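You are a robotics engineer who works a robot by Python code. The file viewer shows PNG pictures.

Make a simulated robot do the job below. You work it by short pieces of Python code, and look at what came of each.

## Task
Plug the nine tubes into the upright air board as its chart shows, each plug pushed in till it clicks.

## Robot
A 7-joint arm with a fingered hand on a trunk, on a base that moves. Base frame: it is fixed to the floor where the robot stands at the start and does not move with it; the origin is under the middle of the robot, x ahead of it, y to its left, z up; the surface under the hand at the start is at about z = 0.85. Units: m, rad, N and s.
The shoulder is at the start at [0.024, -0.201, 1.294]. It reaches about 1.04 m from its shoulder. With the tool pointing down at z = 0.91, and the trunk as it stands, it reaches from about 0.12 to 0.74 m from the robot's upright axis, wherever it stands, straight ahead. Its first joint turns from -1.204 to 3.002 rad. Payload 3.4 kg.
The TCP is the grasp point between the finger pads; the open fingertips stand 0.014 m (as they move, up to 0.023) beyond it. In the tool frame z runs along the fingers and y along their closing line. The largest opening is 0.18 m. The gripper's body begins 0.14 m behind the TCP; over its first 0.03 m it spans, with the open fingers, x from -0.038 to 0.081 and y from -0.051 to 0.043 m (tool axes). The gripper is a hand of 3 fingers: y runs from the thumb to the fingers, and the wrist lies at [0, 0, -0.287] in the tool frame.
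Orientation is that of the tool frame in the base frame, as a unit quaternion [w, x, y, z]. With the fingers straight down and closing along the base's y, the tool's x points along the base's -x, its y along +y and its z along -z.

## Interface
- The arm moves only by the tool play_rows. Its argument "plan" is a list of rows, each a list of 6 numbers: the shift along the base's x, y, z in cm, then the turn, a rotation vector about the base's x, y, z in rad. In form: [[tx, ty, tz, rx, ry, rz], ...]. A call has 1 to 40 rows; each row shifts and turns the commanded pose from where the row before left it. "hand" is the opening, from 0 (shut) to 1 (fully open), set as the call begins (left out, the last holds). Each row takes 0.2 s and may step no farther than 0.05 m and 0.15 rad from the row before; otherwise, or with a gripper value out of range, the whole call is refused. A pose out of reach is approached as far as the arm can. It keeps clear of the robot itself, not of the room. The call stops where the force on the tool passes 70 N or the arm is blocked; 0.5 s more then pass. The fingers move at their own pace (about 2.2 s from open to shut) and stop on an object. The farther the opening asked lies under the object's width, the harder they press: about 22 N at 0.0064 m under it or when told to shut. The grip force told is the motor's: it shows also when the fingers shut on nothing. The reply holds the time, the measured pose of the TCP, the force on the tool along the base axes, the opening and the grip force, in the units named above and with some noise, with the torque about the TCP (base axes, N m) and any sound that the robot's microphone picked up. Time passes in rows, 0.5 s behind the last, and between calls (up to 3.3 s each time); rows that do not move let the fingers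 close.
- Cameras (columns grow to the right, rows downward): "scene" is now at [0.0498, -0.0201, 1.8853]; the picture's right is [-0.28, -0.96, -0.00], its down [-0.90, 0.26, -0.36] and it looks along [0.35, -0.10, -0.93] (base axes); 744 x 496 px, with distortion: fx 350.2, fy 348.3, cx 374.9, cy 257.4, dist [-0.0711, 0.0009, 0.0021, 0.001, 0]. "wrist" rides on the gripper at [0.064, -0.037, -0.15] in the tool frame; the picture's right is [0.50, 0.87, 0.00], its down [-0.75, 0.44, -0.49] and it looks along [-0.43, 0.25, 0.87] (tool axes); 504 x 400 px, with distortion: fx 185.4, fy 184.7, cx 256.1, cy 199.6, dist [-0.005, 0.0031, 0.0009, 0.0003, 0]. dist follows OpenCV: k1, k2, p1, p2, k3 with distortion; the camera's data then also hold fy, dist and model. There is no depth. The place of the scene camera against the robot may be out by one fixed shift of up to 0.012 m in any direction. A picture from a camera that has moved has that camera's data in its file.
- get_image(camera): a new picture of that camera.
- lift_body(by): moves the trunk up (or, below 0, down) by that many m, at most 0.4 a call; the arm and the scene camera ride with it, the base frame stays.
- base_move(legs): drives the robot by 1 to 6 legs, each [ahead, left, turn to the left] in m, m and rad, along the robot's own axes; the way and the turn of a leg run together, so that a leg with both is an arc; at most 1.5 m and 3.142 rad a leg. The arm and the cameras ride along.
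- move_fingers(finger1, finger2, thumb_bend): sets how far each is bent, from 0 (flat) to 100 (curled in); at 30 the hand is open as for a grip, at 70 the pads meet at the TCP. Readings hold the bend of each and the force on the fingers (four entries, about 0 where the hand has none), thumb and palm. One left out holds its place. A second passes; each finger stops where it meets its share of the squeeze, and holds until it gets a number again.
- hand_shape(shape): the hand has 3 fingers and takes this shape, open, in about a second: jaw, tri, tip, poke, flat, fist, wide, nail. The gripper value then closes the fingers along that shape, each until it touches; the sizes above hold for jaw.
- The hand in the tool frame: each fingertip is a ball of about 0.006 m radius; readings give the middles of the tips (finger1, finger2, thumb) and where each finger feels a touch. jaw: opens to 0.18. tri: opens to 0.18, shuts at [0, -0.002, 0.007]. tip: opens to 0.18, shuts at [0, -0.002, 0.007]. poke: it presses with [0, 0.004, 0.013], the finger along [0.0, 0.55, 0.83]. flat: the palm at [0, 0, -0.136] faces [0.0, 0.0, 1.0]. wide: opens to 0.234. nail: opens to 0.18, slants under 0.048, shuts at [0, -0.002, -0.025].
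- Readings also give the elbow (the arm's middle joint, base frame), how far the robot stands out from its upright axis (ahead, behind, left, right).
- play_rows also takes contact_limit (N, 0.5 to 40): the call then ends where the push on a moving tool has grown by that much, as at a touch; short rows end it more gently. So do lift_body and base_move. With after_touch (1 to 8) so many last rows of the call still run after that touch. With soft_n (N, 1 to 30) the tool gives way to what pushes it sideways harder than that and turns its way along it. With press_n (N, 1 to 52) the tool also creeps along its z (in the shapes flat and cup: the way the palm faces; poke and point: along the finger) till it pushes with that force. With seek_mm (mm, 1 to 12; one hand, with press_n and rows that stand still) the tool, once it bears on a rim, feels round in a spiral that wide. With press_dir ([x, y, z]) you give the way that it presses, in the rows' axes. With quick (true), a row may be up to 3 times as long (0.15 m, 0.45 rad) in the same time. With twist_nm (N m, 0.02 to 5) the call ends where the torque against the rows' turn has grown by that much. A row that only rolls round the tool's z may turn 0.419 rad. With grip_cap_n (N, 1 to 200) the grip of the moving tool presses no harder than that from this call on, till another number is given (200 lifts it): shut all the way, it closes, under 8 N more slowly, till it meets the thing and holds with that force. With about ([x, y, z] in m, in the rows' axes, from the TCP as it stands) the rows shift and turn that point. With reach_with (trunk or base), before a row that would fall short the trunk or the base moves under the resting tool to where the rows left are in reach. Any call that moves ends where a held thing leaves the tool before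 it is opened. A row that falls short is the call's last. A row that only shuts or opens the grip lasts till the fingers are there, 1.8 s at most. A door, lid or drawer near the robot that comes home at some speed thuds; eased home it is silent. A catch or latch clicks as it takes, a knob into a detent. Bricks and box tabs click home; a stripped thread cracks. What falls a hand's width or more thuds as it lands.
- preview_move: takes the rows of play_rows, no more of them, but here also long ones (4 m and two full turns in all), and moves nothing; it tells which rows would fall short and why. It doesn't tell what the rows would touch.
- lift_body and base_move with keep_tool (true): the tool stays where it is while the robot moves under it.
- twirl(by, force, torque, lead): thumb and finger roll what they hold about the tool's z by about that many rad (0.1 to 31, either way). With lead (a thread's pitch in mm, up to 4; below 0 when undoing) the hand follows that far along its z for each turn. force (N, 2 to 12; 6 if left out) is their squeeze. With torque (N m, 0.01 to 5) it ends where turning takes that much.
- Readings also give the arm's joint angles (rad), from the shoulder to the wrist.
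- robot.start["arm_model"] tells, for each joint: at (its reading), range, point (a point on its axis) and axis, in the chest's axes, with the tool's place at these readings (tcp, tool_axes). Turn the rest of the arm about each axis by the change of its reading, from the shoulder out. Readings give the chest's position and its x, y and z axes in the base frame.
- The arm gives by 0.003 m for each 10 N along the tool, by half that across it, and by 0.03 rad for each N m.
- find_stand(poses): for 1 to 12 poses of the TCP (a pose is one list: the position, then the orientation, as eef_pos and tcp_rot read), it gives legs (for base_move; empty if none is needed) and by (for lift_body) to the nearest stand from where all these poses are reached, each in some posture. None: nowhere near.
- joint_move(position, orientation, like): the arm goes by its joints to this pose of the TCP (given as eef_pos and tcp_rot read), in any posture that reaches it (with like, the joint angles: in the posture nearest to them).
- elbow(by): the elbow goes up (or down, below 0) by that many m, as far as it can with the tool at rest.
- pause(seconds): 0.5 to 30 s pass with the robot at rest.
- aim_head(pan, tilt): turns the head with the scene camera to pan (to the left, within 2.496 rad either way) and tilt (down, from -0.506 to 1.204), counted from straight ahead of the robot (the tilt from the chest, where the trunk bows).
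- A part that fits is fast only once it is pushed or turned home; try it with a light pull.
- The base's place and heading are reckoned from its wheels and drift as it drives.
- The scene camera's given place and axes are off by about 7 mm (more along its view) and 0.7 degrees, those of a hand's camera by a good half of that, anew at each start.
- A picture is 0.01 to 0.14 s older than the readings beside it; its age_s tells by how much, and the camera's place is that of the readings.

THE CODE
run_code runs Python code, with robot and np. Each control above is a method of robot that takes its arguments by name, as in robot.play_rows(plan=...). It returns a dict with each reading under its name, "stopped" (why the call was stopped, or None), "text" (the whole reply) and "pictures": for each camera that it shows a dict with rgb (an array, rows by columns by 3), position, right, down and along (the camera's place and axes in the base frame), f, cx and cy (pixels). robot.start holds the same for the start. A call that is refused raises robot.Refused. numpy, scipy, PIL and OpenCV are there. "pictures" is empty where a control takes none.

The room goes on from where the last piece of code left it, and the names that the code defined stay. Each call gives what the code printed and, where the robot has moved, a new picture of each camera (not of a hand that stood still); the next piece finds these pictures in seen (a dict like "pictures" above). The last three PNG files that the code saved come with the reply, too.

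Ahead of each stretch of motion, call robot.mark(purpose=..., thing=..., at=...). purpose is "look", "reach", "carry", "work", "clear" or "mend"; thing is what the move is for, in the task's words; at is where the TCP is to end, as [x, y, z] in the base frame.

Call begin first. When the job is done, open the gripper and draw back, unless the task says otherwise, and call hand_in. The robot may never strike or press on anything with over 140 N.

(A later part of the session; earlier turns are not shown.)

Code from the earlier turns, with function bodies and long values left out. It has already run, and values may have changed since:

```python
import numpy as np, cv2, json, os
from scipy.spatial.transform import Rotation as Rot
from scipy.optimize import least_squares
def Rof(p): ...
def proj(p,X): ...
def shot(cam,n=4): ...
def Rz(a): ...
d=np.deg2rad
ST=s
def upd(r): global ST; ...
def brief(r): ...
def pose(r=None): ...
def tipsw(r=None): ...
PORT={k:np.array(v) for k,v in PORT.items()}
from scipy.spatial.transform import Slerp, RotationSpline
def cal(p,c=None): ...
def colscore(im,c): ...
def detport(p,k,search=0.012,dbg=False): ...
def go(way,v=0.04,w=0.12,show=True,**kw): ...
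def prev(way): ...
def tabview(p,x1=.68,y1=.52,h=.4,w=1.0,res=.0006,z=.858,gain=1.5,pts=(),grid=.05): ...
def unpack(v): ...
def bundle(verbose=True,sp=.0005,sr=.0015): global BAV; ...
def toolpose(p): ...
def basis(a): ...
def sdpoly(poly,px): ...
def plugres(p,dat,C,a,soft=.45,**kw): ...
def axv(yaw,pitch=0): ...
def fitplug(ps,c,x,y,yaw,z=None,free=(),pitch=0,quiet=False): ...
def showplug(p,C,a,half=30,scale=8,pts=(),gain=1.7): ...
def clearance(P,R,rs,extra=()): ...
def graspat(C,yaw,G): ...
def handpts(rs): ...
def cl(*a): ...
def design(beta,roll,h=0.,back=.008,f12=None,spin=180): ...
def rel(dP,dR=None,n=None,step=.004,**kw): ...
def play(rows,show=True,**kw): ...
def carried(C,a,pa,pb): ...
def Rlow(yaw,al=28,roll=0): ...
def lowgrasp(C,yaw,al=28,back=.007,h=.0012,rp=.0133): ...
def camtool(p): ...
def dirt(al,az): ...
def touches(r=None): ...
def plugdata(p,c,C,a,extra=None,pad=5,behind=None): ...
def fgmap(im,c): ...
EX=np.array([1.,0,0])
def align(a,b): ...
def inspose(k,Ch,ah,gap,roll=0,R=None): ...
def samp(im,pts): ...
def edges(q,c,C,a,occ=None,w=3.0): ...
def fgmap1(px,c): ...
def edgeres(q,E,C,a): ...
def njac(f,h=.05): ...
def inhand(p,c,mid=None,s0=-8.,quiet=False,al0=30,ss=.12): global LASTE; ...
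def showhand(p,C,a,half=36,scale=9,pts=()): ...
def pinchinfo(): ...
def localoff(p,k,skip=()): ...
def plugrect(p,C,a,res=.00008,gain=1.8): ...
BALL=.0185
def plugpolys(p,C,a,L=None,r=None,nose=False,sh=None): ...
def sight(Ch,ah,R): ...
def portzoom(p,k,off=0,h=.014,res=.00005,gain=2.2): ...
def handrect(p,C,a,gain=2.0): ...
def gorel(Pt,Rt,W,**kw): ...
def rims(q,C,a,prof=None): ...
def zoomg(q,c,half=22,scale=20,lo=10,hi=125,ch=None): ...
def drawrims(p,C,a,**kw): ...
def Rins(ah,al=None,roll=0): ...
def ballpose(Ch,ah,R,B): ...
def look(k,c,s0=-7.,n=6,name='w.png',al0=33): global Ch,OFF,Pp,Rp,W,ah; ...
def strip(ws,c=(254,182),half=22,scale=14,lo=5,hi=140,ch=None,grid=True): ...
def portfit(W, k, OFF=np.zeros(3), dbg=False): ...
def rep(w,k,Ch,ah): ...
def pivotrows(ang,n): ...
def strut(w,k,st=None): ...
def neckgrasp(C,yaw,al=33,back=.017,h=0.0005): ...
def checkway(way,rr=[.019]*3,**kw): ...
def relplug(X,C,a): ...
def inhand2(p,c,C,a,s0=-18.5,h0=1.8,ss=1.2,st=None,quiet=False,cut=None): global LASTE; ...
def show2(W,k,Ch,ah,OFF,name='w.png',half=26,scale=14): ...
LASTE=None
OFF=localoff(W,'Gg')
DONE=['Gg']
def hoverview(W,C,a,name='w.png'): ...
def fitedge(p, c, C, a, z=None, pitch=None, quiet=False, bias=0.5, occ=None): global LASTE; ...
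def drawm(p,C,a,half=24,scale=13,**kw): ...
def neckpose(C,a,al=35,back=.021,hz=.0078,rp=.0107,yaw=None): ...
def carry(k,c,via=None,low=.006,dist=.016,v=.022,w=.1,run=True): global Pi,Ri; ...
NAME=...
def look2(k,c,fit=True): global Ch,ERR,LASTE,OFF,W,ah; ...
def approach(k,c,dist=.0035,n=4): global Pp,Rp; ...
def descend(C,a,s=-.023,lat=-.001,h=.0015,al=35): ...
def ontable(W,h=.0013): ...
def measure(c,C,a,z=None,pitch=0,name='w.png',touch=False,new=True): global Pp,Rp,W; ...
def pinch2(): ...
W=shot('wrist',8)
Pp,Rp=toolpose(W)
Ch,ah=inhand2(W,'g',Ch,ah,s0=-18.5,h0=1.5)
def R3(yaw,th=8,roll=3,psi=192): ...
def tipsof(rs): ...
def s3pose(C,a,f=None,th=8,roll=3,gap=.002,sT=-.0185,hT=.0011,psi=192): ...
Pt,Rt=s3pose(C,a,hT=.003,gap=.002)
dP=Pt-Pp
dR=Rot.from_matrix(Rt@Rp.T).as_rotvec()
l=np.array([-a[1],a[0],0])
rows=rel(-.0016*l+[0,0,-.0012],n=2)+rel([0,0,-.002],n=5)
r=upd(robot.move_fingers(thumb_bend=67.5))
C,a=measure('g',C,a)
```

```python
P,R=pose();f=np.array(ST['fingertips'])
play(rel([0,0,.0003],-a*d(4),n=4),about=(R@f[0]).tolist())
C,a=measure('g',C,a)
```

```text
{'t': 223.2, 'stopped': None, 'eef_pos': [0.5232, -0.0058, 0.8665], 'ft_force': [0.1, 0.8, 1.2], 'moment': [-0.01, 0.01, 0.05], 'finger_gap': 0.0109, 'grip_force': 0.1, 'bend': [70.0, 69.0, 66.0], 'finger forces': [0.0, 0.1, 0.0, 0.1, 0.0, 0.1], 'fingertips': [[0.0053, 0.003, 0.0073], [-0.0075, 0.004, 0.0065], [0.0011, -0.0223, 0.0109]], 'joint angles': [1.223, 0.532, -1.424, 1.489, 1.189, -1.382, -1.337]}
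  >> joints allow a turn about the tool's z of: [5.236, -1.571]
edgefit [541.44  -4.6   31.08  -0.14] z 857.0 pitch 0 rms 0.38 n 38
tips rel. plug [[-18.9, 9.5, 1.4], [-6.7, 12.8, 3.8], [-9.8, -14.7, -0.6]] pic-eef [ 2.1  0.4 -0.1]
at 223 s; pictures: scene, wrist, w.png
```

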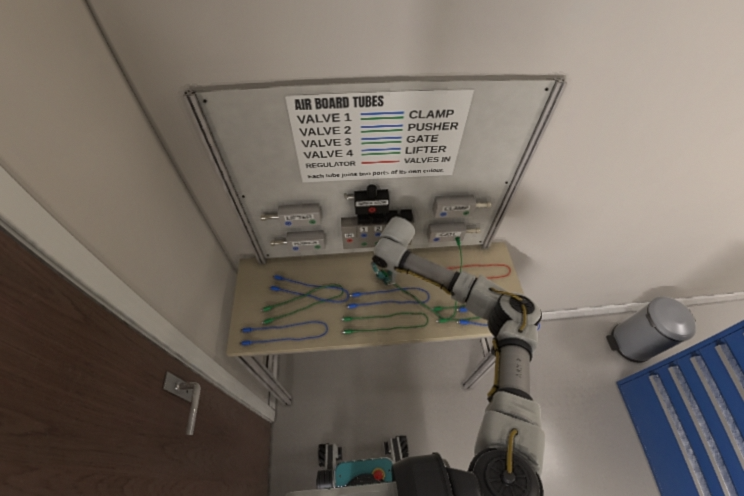

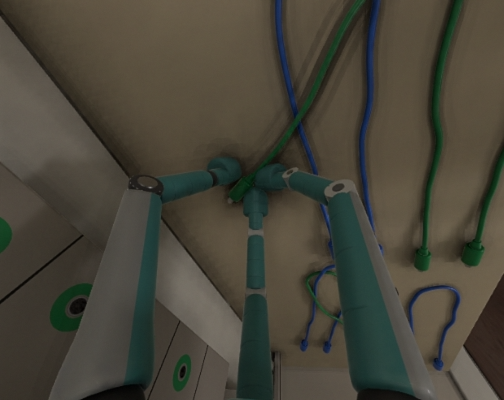

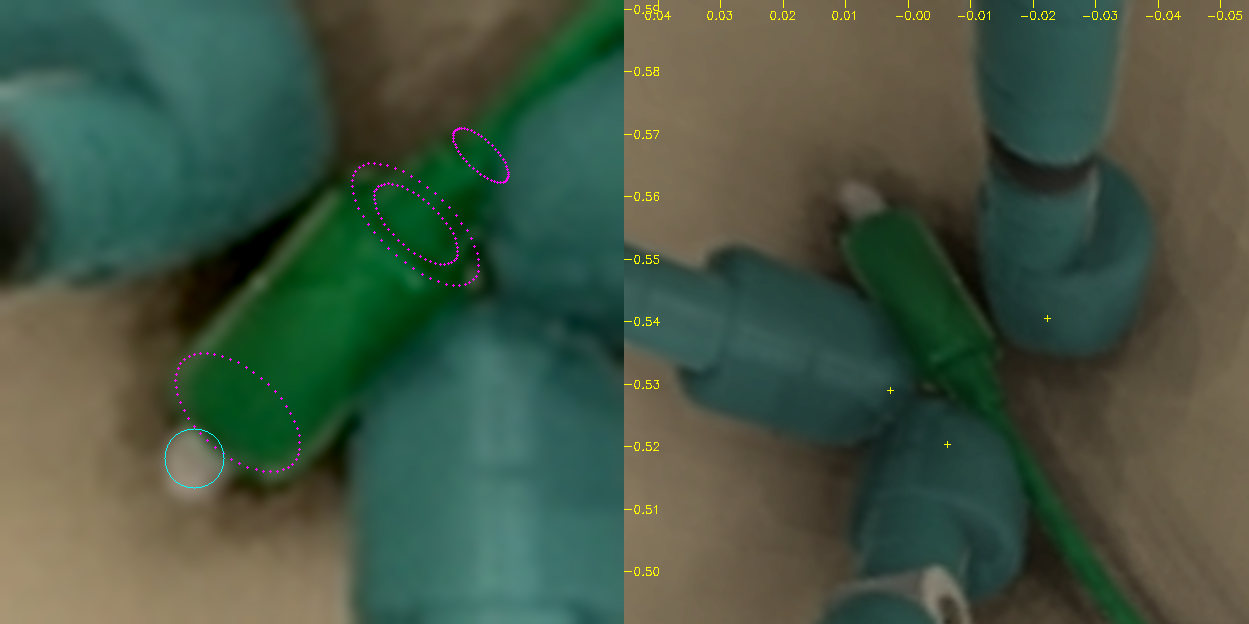

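```python
r=upd(robot.pause(seconds=.5));brief(r)
```

```text
{'t': 223.9, 'stopped': None, 'eef_pos': [0.5235, -0.0058, 0.8663], 'ft_force': [0.5, -0.1, 0.4], 'moment': [-0.02, 0.0, 0.04], 'finger_gap': 0.0104, 'grip_force': 0.4, 'bend': [70.0, 69.0, 66.0], 'finger forces': [0.1, 0.0, 0.0, 0.1, 0.5, 0.0], 'fingertips': [[0.0053, 0.003, 0.0073], [-0.0075, 0.004, 0.0065], [0.0007, -0.0211, 0.01]], 'joint angles': [1.223, 0.532, -1.424, 1.487, 1.189, -1.382, -1.339]}
  >> mean force: [-0.02, -0.16, 0.52]
  >> touch: [-, -, [0.0035, -0.023, 0.0169]]
at 224 s; pictures: scene, wrist
```

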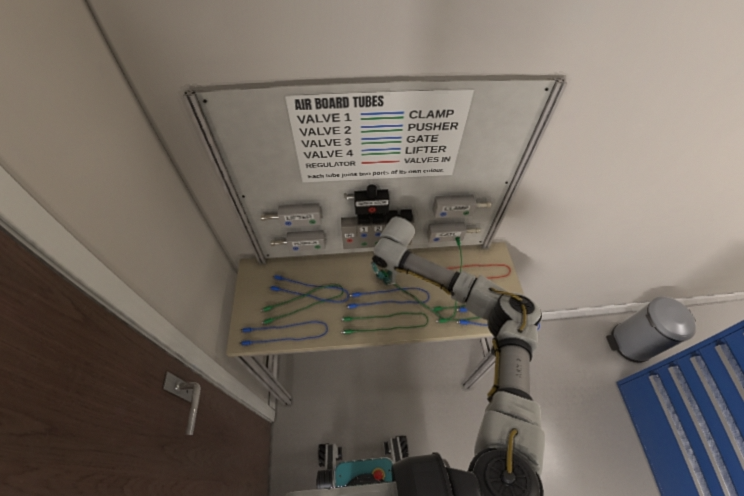

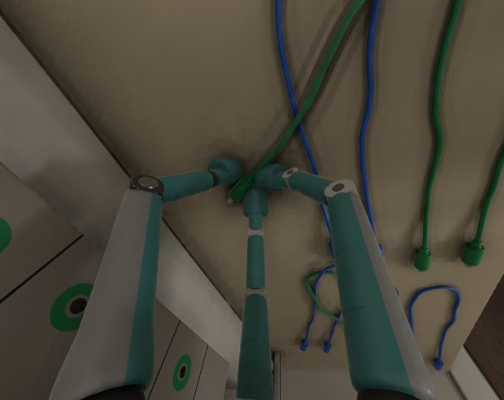

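```python
r=upd(robot.move_fingers(finger1=71,finger2=72,thumb_bend=72));brief(r)
C,a=measure('g',C,a)
```

```text
{'t': 225.0, 'stopped': None, 'eef_pos': [0.5234, -0.0056, 0.8663], 'ft_force': [-1.6, -0.3, -0.2], 'moment': [0.0, -0.02, -0.02], 'finger_gap': 0.0056, 'grip_force': 4.2, 'bend': [70.0, 70.0, 67.0], 'finger forces': [0.1, 4.6, 0.0, 0.1, 4.1, 0.0], 'fingertips': [[0.0053, 0.003, 0.0073], [-0.0052, 0.0027, 0.0059], [0.0006, -0.0169, 0.0086]], 'joint angles': [1.223, 0.532, -1.424, 1.487, 1.189, -1.382, -1.339]}
  >> mean force: [0.15, -0.33, 0.47]
  >> touch: [-, [-0.0022, -0.0006, 0.0076], [-0.0007, -0.0132, 0.009]]
edgefit [540.63  -3.82  33.76   0.21] z 857.0 pitch 0 rms 0.46 n 28
tips rel. plug [[-18.1, 9.5, 1.2], [-7.9, 10.7, 4.0], [-10.7, -9.6, 1.4]] pic-eef [ 1.9  0.5 -0. ]
at 225 s; pictures: scene, wrist, w.png
```

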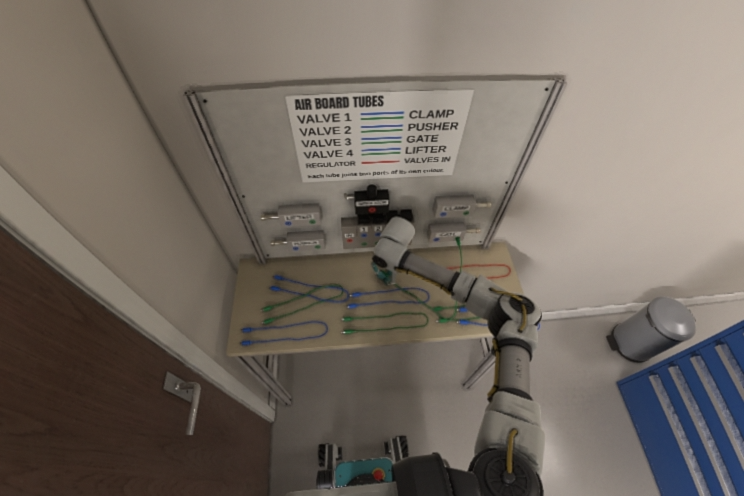

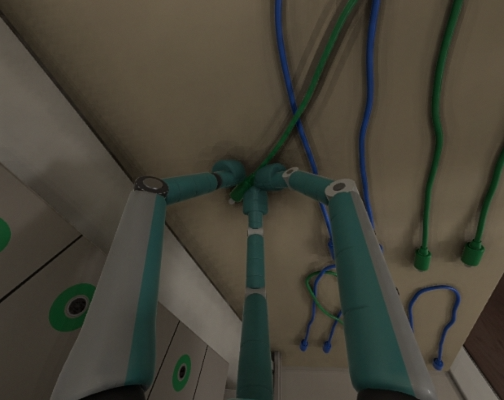

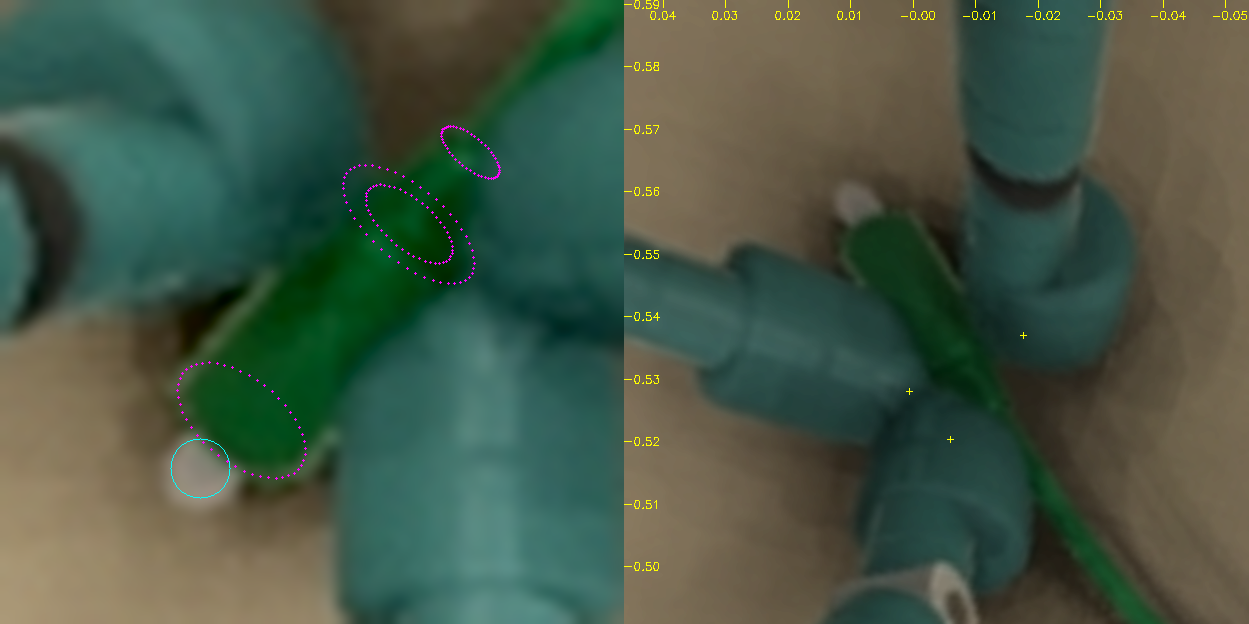

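```python
robot.mark(purpose='reach',thing='green tube plug',at=pose()[0].round(3).tolist())
play([[0,0,0,0,0,0]]*2,grip_cap_n=22)
r=upd(robot.move_fingers(finger2=76,thumb_bend=76));brief(r)
C,a=measure('g',C,a)
```

```text
{'t': 226.2, 'stopped': 'stopped in row 2: the held thing left the tool; the commanded pose is now the measured one', 'eef_pos': [0.5235, -0.0057, 0.8661], 'ft_force': [-0.5, -0.4, 0.2], 'moment': [-0.02, -0.01, -0.02], 'finger_gap': 0.0057, 'grip_force': 3.3, 'bend': [69.0, 71.0, 67.0], 'finger forces': [0.2, 4.0, 0.1, 0.0, 2.8, 0.0], 'fingertips': [[0.0064, 0.0026, 0.007], [-0.0035, 0.0044, 0.006], [0.0006, -0.0169, 0.0086]], 'joint angles': [1.223, 0.532, -1.424, 1.487, 1.189, -1.382, -1.339]}
  >> mean force: [0.45, 0.09, 0.07]
  >> touch: [-, [-0.0006, 0.0025, 0.0059], [-0.0001, -0.0123, 0.0088]]
  >> joints allow a turn about the tool's z of: [5.236, -1.571]
  >> stopped in row 2: the held thing left the tool; the commanded pose is now the measured one
{'t': 227.2, 'stopped': None, 'eef_pos': [0.5235, -0.0057, 0.8661], 'ft_force': [-0.1, 0.0, -0.1], 'moment': [0.02, 0.0, -0.02], 'finger_gap': 0.0048, 'grip_force': 11.9, 'bend': [69.0, 71.0, 68.0], 'finger forces': [0.1, 12.2, 0.1, 0.1, 10.7, 0.1], 'fingertips': [[0.0083, 0.0042, 0.0079], [-0.0002, 0.0059, 0.0058], [0.0005, -0.0135, 0.009]], 'joint angles': [1.223, 0.532, -1.424, 1.487, 1.189, -1.382, -1.339]}
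  >> mean force: [-0.08, -0.01, 0.03]
  >> touch: [-, [-0.0012, 0.0031, 0.0093], [-0.0007, -0.0102, 0.0095]]
edgefit [535.63  -1.19  45.35  -0.3 ] z 857.0 pitch 0 rms 0.37 n 27
tips rel. plug [[-16.9, 8.8, 0.0], [-8.7, 10.0, 3.2], [-10.4, -9.4, 0.8]] pic-eef [1.9 0.5 0.1]
at 227 s; pictures: scene, wrist, w.png
```

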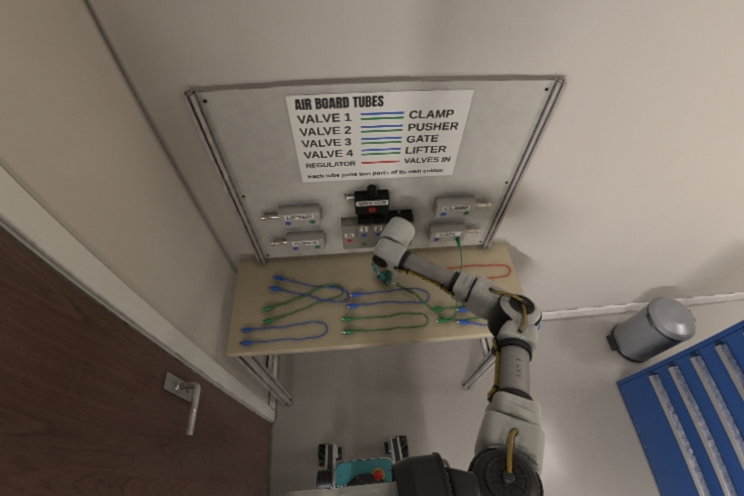

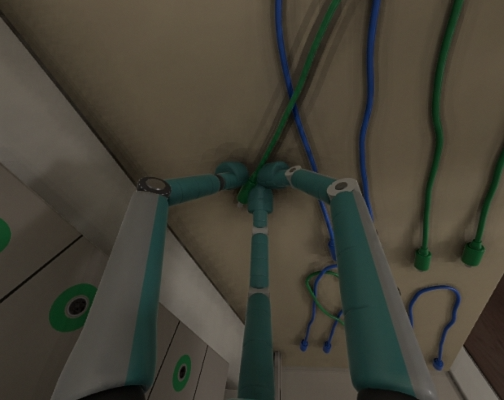

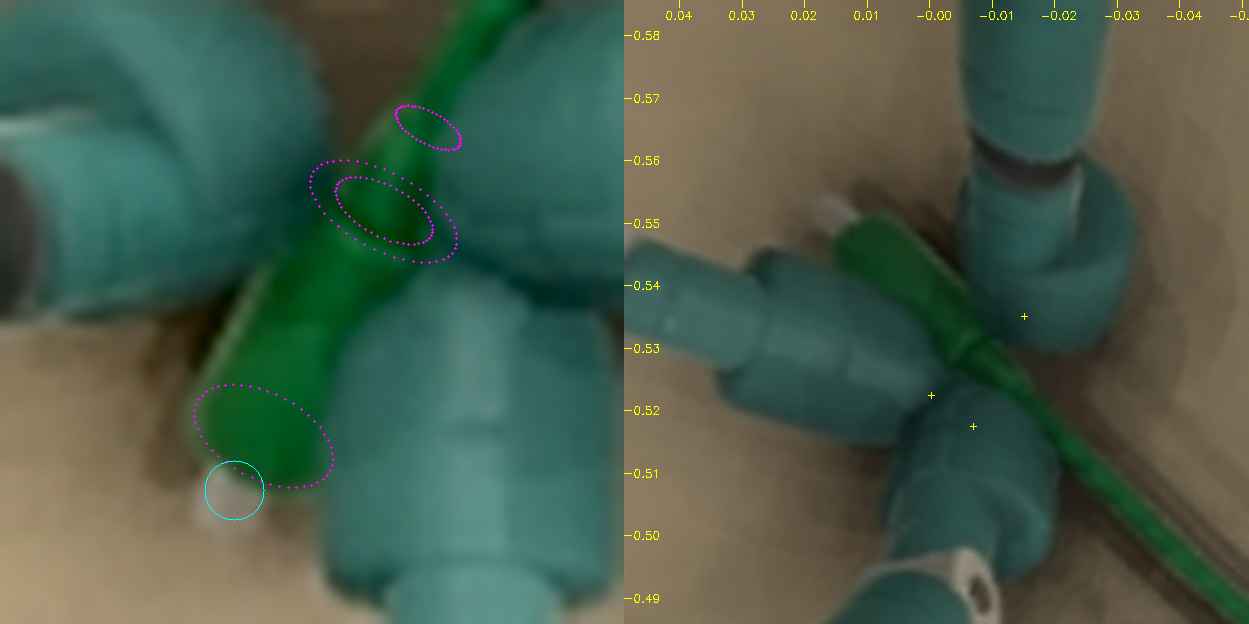

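```python
t=touches();print(relplug(Pp+np.array([t[1],t[2]])@Rp.T,C,a), Rp.T@a, Rp.T@(C-Pp)*1e3)
```

```text
[[-7.4  7.  -0. ]
 [-8.9 -6.3  0.3]] [-0.9886  0.0728  0.1319] [-9.0102 -3.3097 10.6217]
at 227 s; pictures: none, as the robot has not moved
```

```python
def dir3(az,el): return np.array([np.cos(d(az))*np.cos(d(el)),np.sin(d(az))*np.cos(d(el)),np.sin(d(el))])
def tmid(st=None):
    t=touches(st);f=np.array((st or ST)['fingertips'])
    if t[1] is None or t[2] is None: return None
    return (t[1]+t[2])/2
def fit3(p,c,C,a,s0=-8.2,ss=1.5,quiet=False,M=None,wel=.05):
    global LASTE
    q=camtool(p);M=tmid() if M is None else M;occ=~fgmap(q['rgb'],c)[1]
    u0=np.r_[C*1e3,np.rad2deg(np.arctan2(a[1],a[0]))%360,np.rad2deg(np.arcsin(a[2])),0.];u=u0.copy()
    def un(u): return u[:3]/1e3,dir3(u[3],u[4])
    def loc(C,a):
        m=(M-C)*1e3;l=np.cross([0,0,-1.],a);l/=np.linalg.norm(l);return np.array([m@a,m@l,m@np.cross(a,l)])
    for it in range(3):
        E=edges(q,c,*un(u),occ);E=E[E[:,0]==0]
        def f(u):
            C,a=un(u);m=loc(C,a)
            return np.r_[edgeres(q,E,C,a)+u[5],(m[0]-s0)*ss,m[1]*1.5,m[2]*1.5,(u[3]-u0[3])*.02,(u[4]-u0[4])*wel,u[5]*2.]
        o=least_squares(f,u,loss='soft_l1',f_scale=.5,jac=njac(f));u=o.x
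    C,a=un(u);LASTE=E
    if not quiet: print('inhand C',u[:3].round(1),'az %.1f el %.1f bias %.2f'%tuple(u[3:]),'pinch at',loc(C,a).round(1),'ball',((C+BALL*a)*1e3).round(1),'rms %.2f n %d'%(np.sqrt(np.mean(o.fun[:len(E)]**2)),len(E)))
    return C,a
def grip3():
    t=touches();f=np.array(ST['fingertips']);F=ST['finger forces']
    print('  F',F[0],F[1],F[4],'tips',(f*1e3).round(1).tolist(),'touch',[None if x is None else (x*1e3).round(1).tolist() for x in t],'ft',ST.get('mean force',ST['ft_force']),'t',ST['t'],ST['stopped'] or '', [l for l in ST['text'].split('\n') if 'heard' in l])
def look3(k,c,fit=True,**kw):
    global W,Ch,ah,OFF,LASTE,ERR,Pp,Rp
    W=shot('wrist',6);Pp,Rp=toolpose(W)
    if fit: Ch,ah=fit3(W,c,Ch,ah,**kw)
    else: LASTE=None
    OFF=localoff(W,k,skip=DONE);o2=portfit(W,k,OFF,True);print('off',(OFF*1e3).round(1),None if o2 is None else (o2*1e3).round(1))
    if o2 is not None and np.linalg.norm(o2-OFF)<.0015: OFF=(OFF+o2)/2
    ERR=show2(W,k,Ch,ah,OFF)
def Rins3(ah,th=30,roll=0):
    az=np.rad2deg(np.arctan2(ah[1],ah[0]));return R3(0,th,roll,az)
Ch=Rp.T@(C-Pp);ah=Rp.T@a
Ch,ah=fit3(W,'g',Ch,ah,wel=.5)
k='3g';Ri=Rins3(ah,30);sv=sight(Ch,ah,Ri);print(sv,Ri@ah)
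Pi=ballpose(Ch,ah,Ri,PORT[k]-.016*sv+[-.002,0,0])
P,R=pose();sl=Slerp([0,1],Rot.from_matrix([R,Ri]))
way=[(P+[-.002,0,.015],sl(.08).as_matrix()),(P+(Pi-P)*[.2,.6,.65],sl(.7).as_matrix()),(Pi,Ri)]
checkway(way,[.009,.004,.0135],v=.022,w=.1)
Pf=ballpose(Ch,ah,Ri,PORT[k]);print(Pi,'at hole',cl(Pf,Ri,[.009,.004,.0135]))
```

```text
inhand C [-9.  -3.3 10.5] az 176.0 el 7.7 bias -0.27 pinch at [-8.2  0.3  0.1] ball [-27.3  -2.   13. ] rms 0.39 n 22
[ 0.852   0.1362 -0.5055] [0.9251 0.     0.3798]
11 ['valves 28.2 #55', 'valves 32.8 #55', 'valves 39.9 #55', 'valves 43.7 #34', 'valves 42.3 #34', 'valves 40.8 #34', 'valves 39.3 #34', 'valves 36.2 #34', 'valves 30.5 #34', 'valves 26.3 #34', 'valves 24.6 #34']
every row is in reach
fingertips at the last pose, as now bent (base frame): [[0.543, -0.017, 0.97], [0.549, -0.016, 0.977], [0.549, -0.036, 0.972]]
[ 0.5446 -0.0221  0.9807] at hole valves 8.9 #34
at 227 s; pictures: scene, wrist
```

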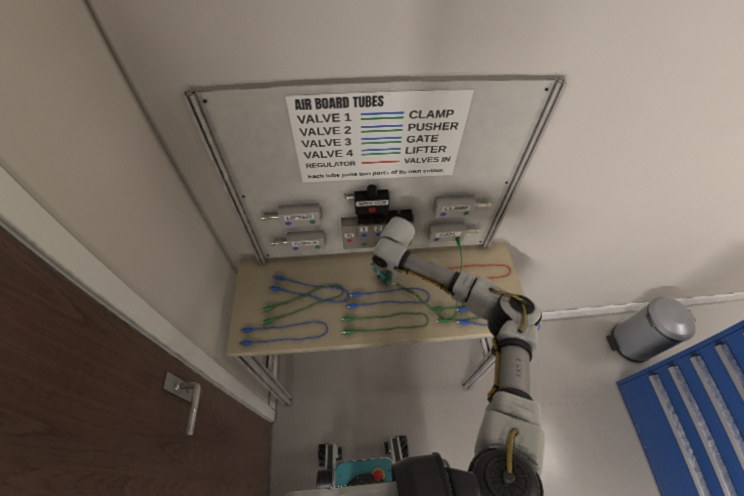

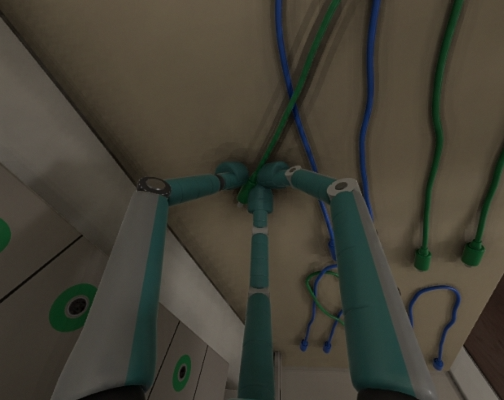

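```python
Ri=Rins3(ah,27);sv=sight(Ch,ah,Ri)
Pi=ballpose(Ch,ah,Ri,PORT[k]-.014*sv+[-.002,0,0]);sl=Slerp([0,1],Rot.from_matrix([R,Ri]))
way=[(P+[-.002,0,.015],sl(.08).as_matrix()),(P+(Pi-P)*[.2,.6,.65],sl(.7).as_matrix()),(Pi,Ri)]
robot.mark(purpose='carry',thing='plug to port '+NAME[k],at=Pi.round(3).tolist())
go(way,v=.022,w=.1,show=False);grip3()
look3(k,'g')
```

```text
F 0.0 12.5 10.8 tips [[8.3, 4.2, 7.9], [-0.8, 6.0, 4.0], [0.5, -13.5, 9.0]] touch [None, [0.0, 2.9, 9.1], [-0.6, -9.9, 9.0]] ft [-0.1, -0.2, 0.9] t 230.0  []
inhand C [-8.5 -2.9  9. ] az 178.6 el 0.1 bias 0.04 pinch at [-8.2 -0.4 -0. ] ball [-26.9  -2.5   9.1] rms 0.97 n 18
    Gb [ 0.  -2.3 -1.5]    1b [ 0.  -0.6 -1.4]    1g [ 0.  -0.7 -2.4]    3b [ 0.  -1.1 -1.4]    4b [ 0.  -1.2 -1.4]
portfit n 40 r 9.54 rms 0.39
off [ 0.  -1.1 -1.5] [ 0.  -1.  -1.3]
ball-port [-15.1  -1.4  12.8] plug yaw -2.9 pitch 26.8
at 230 s; pictures: scene, wrist, w.png
```

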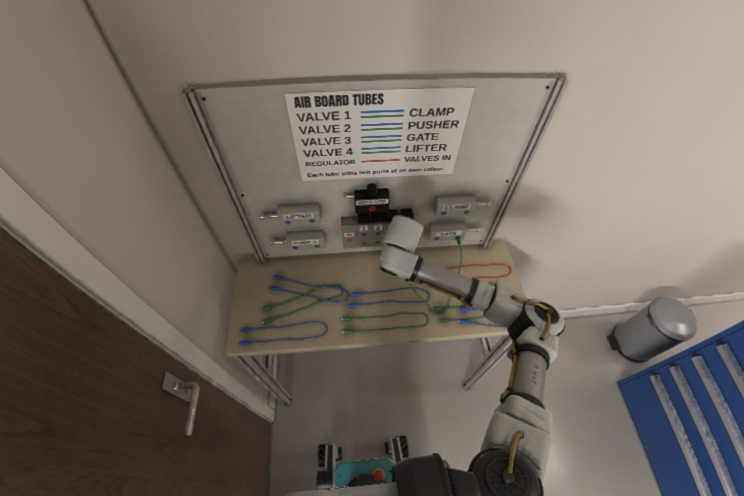

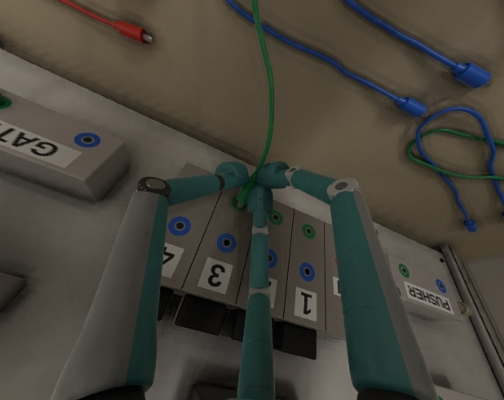

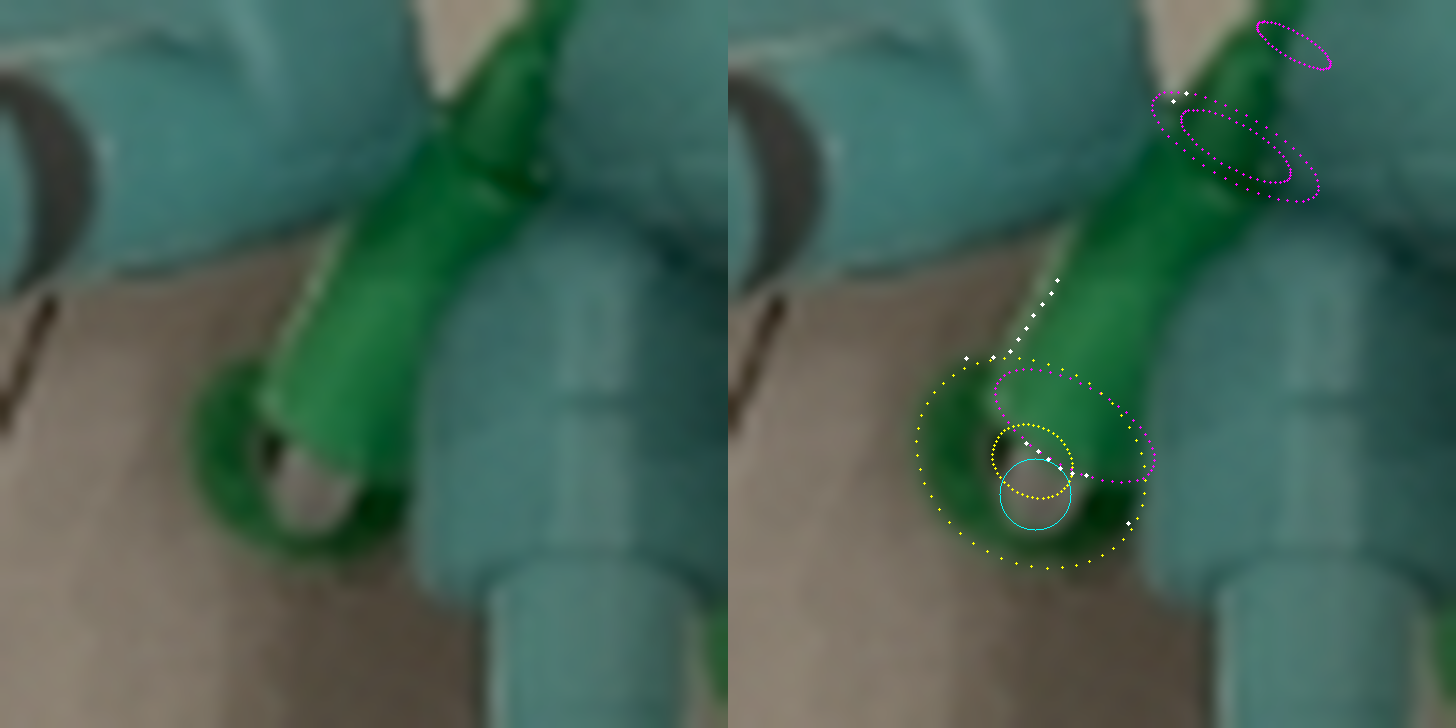

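```python
def near3(k,c,dist=.004,n=3,yawfix=True,**kw):
    aw=Rp@ah;Rt=Rz(-np.arctan2(aw[1],aw[0]))@Rp if yawfix else Rp;sv=sight(Ch,ah,Rt)
    Pt=ballpose(Ch,ah,Rt,PORT[k]+OFF-.0005*EX-dist*sv)
    robot.mark(purpose='work',thing='plug into port '+NAME[k],at=(Pt+.011*EX).round(3).tolist())
    print('move',((Pt-Pp)*1e3).round(1),'clear',cl(Pt+dist*sv,Rt,[.009,.004,.0135]))
    play(rel(Pt-Pp,Rot.from_matrix(Rt@Rp.T).as_rotvec(),n=n),show=False);grip3()
    look3(k,c,fit=False)
near3(k,'g')
```

```text
move [ 11.1  -0.8 -10.6] clear valves 4.1 #34
  F 0.0 12.5 10.7 tips [[8.3, 4.2, 7.9], [-0.8, 6.0, 4.0], [0.5, -13.5, 9.0]] touch [None, [0.1, 2.9, 9.1], [0.7, -10.2, 9.0]] ft [0.7, -0.8, -0.2] t 231.1  []
    Gb [ 0.  -4.7 -2.8]    1b [ 0.  -1.6 -2.5]    1g [ 0.  -1.8 -3.8]    3b [ 0.  -2.6 -2.5]    4b [ 0.  -2.8 -2.5]
portfit n 45 r 9.36 rms 0.22
off [ 0.  -2.5 -2.7] [ 0.  -2.9 -2.8]
ball-port [-4.9 -0.   2.6] plug yaw 0.0 pitch 26.6
at 231 s; pictures: scene, wrist, w.png
```

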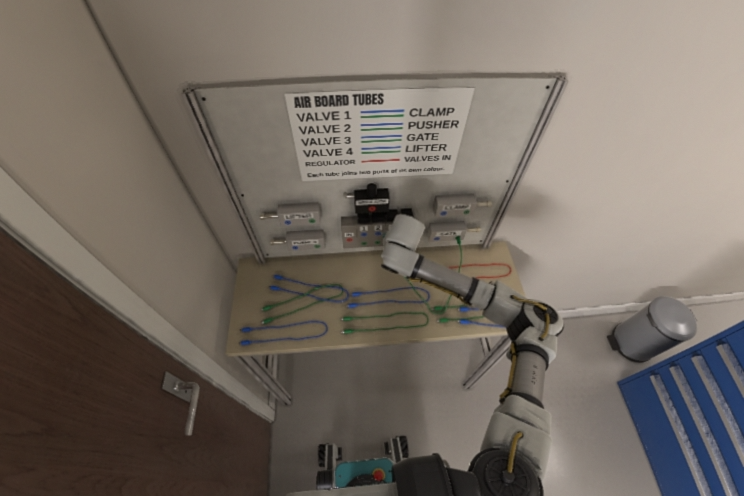

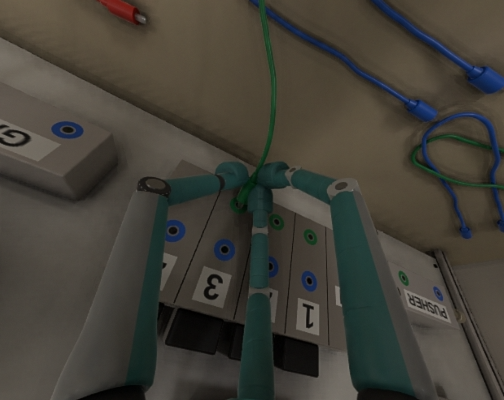

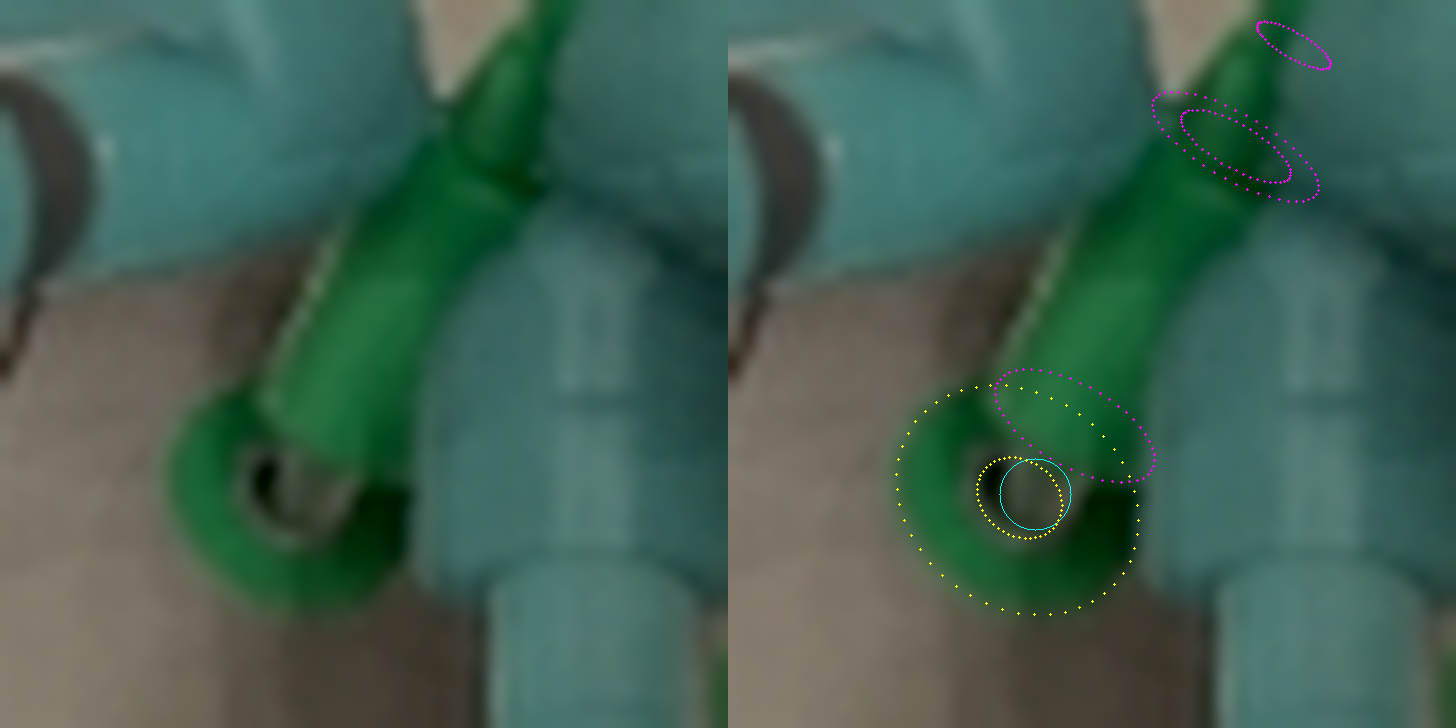

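```python
def fixcam(W,k=None,skip=None,quiet=False):
    skip=DONE if skip is None else skip
    q=cal(W);ob=[]
    for j in PORT:
        if j==k or j in skip or np.linalg.norm(PORT[j]-q['position'])>.36: continue
        t=detport(q,j,.008)
        if t is not None and t[3]<.0005: ob.append((PORT[j],t[0],1.,j))
    if k is not None:
        o=np.zeros(3) if not ob else np.average([detport(q,j,.008)[1]-X for X,_,_,j in ob],0,[1/(np.linalg.norm(X-PORT[k])+.02)**2 for X,_,_,_ in ob])
        o2=portfit(W,k,o,not quiet)
        if o2 is not None and (not ob or np.linalg.norm(o2-o)<.002): ob.append((PORT[k],proj(q,PORT[k]+o2),1.5,k))
    if not ob: print('no ports seen');return W
    X=np.array([o[0] for o in ob]);U=np.array([o[1] for o in ob]);w=np.array([o[2] for o in ob])
    if k is not None: w=w/(1+np.linalg.norm(X-PORT[k],axis=1)/.12)
    def mk(u):
        p=dict(W);p['position']=np.array(W['position'])+u[:3]/1e3;M=Rof(W)@Rot.from_rotvec(d(u[3:])).as_matrix().T
        p['right'],p['down'],p['along']=M;return p
    def f(u): return np.r_[((proj(cal(mk(u)),X)-U)*w[:,None]).ravel()/.25,u[:3]/2.,u[3:]/.35]
    o=least_squares(f,np.zeros(6),loss='soft_l1',jac=njac(f,.02))
    if not quiet: print('fixcam',[o_[3] for o_ in ob],o.x.round(2),'res px %.2f'%np.sqrt(np.mean((proj(cal(mk(o.x)),X)-U)**2)))
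    return mk(o.x)
def look3(k,c,fit=True,new=True,**kw):
    global W,Ch,ah,OFF,LASTE,ERR,Pp,Rp
    if new: W=shot('wrist',6)
    W=fixcam(W,k);Pp,Rp=toolpose(W);OFF=np.zeros(3)
    if fit: Ch,ah=fit3(W,c,Ch,ah,**kw)
    else: LASTE=None
    ERR=show2(W,k,Ch,ah,OFF)
look3(k,'g',fit=False,new=False)
sv=sight(Ch,ah,Rp);dP=-ERR-.0005*EX;print(dP*1e3)
play(rel(dP,n=4)+rel(.003*(sv+EX)/2,n=4),contact_limit=2.5,show=False);grip3()
look3(k,'g',fit=False)
```

```text
portfit n 45 r 9.36 rms 0.22
fixcam ['Pg', 'Gb', '1b', '1g', '3b', '4b', '3g'] [ 1.6   2.77  1.56  0.15 -0.07  0.03] res px 0.24
ball-port [-3.2  0.4  1.6] plug yaw -0.0 pitch 26.7
[ 2.7347 -0.389  -1.6451]
  F 0.1 12.5 11.3 tips [[8.3, 4.2, 7.9], [0.1, 6.3, 3.8], [0.5, -13.5, 9.0]] touch [None, [0.4, 2.8, 9.2], [-0.2, -9.7, 9.5]] ft [-2.3, -1.0, -1.4] t 232.6 stopped in row 5: the force on the tool changed by as much as was asked; the commanded pose now lies on the row's line, as far along as the tool got []
portfit n 44 r 9.29 rms 0.15
fixcam ['Pg', 'Gb', '1b', '1g', '2g', '3b', '4b', '3g'] [ 0.27  2.04  0.95  0.08 -0.05 -0.  ] res px 0.20
ball-port [-1.5 -0.5 -0.4] plug yaw -0.1 pitch 26.6
at 233 s; pictures: scene, wrist, w.png
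```

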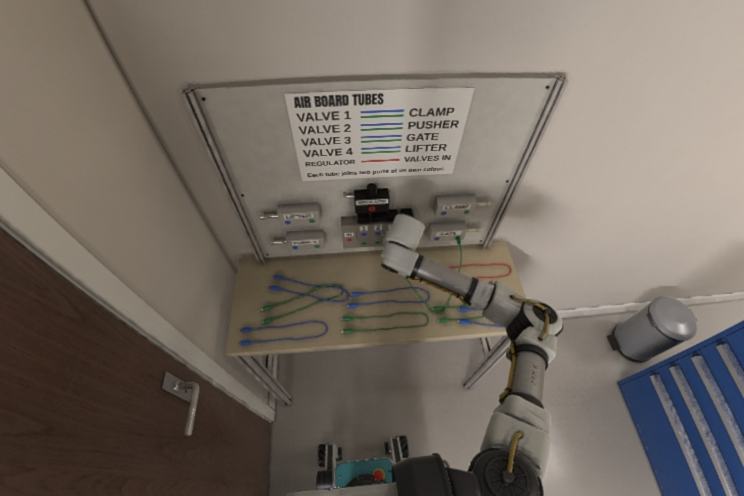

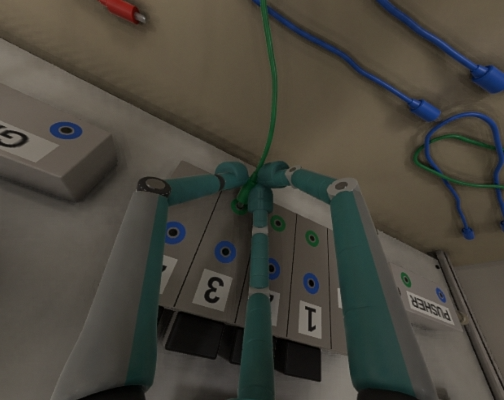

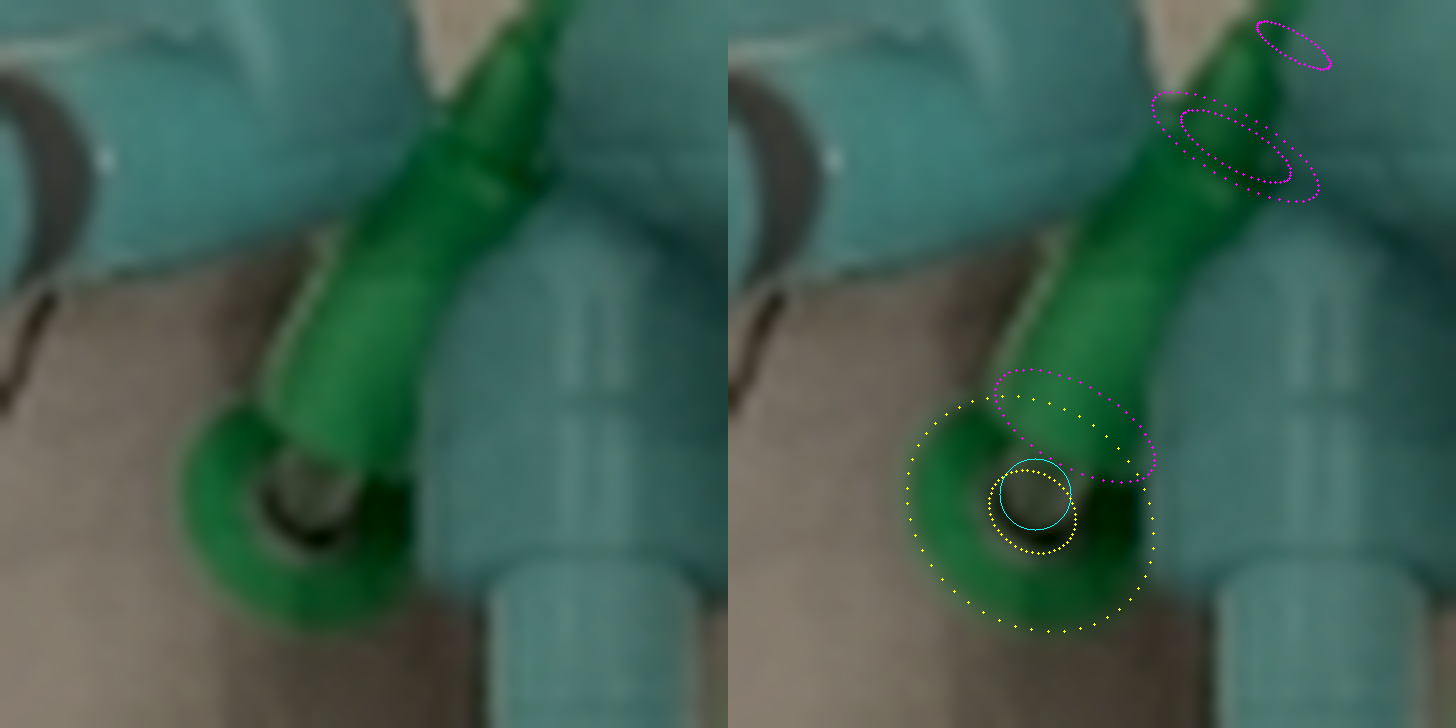

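```python
def levelrows(pitch,L=.0267,pre=.002,dth=8,n=6,yaw=0.):
    pts=[np.array([pre*i/n,0,0])-L*axv(yaw*(1-i/n),pitch*(1-i/n)) for i in range(n+1)]
    return [np.r_[(pts[i+1]-pts[i])*100,0,-d(dth)/n,0].round(5).tolist() for i in range(n)]
P,R=pose();M=tmid()
play(levelrows(26.6)+[[0]*6]*2,about=(R@M).tolist(),show=False);grip3()
ah=dir3(178.6,34);Ch=tmid()+.0082*ah
look3(k,'g')
```

```text
F 0.0 12.6 11.4 tips [[8.1, 4.1, 8.2], [0.1, 6.3, 3.8], [0.5, -13.5, 9.0]] touch [None, [0.4, 3.6, 8.4], [1.2, -9.5, 8.8]] ft [-1.72, -0.45, -1.72] t 234.3  []
portfit n 25 r 9.31 rms 0.22
fixcam ['Pg', 'Gb', '1b', '1g', '2g', '3b', '4b', '3g'] [-0.27  1.64  0.91  0.2  -0.12  0.01] res px 0.17
inhand C [-5.1 -2.5 14. ] az 175.3 el 38.8 bias -0.25 pinch at [-8.   0.1  0.5] ball [-19.5  -1.3  25.6] rms 0.94 n 6
ball-port [-1.4  1.4 -2.4] plug yaw 3.1 pitch -4.1
at 234 s; pictures: scene, wrist, w.png
```

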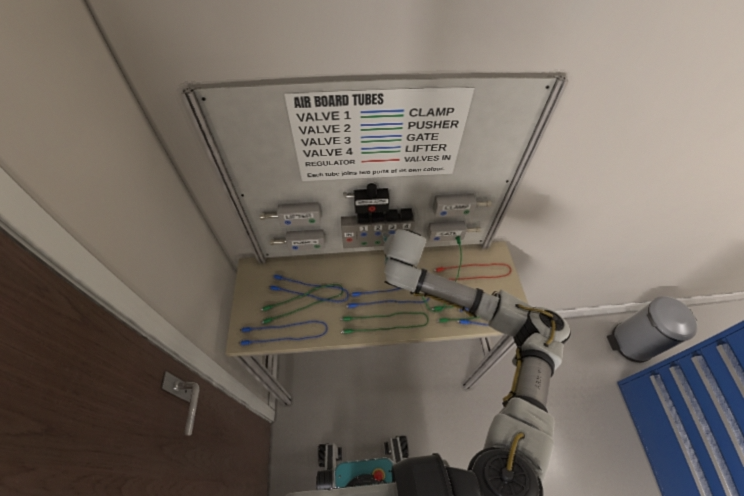

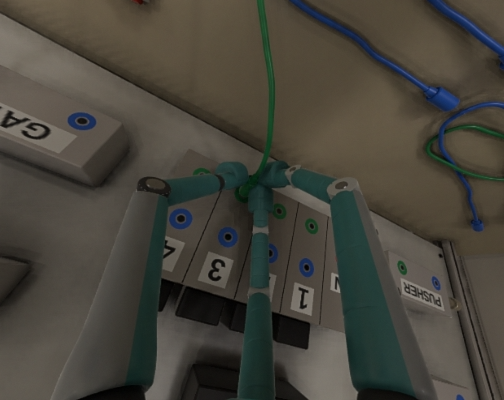

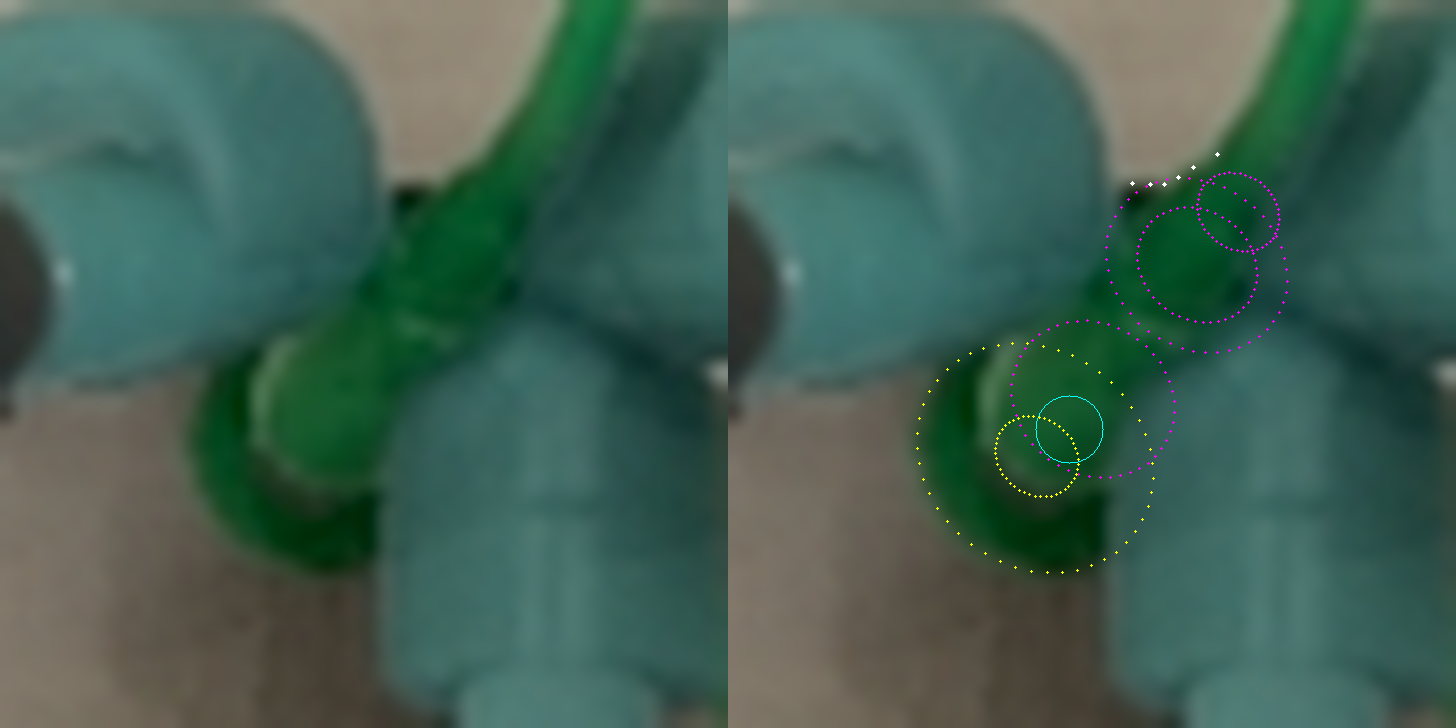

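```python
def pp(k):
    v=PORT[k]-(Pp+Rp@tmid());print('  port - pinch',(v*1e3).round(1),'tilt %.1f'%np.rad2deg(np.arcsin(Rp[0,2])));return v
v=pp(k)
def push(dx,dy=0,dz=0,n=None,**kw):
    r=play(rel([dx,dy,dz],n=n or max(2,int(abs(dx)/.002+.99)))+[[0]*6]*2,show=False,**kw);grip3();return 'heard' in r['text']
push(.005,np.clip(v[1],-.0015,.0015),np.clip(v[2],-.0015,.0015))
W=fixcam(shot('wrist',6),k);Pp,Rp=toolpose(W);v=pp(k)
LASTE=None;show2(W,k,Ch,ah,OFF)
```

```text
port - pinch [27.8 -0.   0.1] tilt 34.7
  F 0.1 12.6 11.8 tips [[10.5, 3.3, 7.7], [2.0, 6.5, 2.5], [0.5, -13.5, 9.0]] touch [None, [2.3, 1.3, 8.0], [-0.2, -11.4, 9.1]] ft [-6.77, -1.45, -1.24] t 235.4  []
portfit n 23 r 9.31 rms 0.13
fixcam ['Pg', 'Gb', '1b', '1g', '2g', '3b', '4b', '3g'] [ 1.3   1.49  1.26  0.21 -0.14 -0.1 ] res px 0.19
  port - pinch [24.9  2.8  0.8] tilt 34.6
ball-port [ 1.7  0.6 -3.1] plug yaw 2.9 pitch -4.2
at 235 s; pictures: scene, wrist, w.png
```

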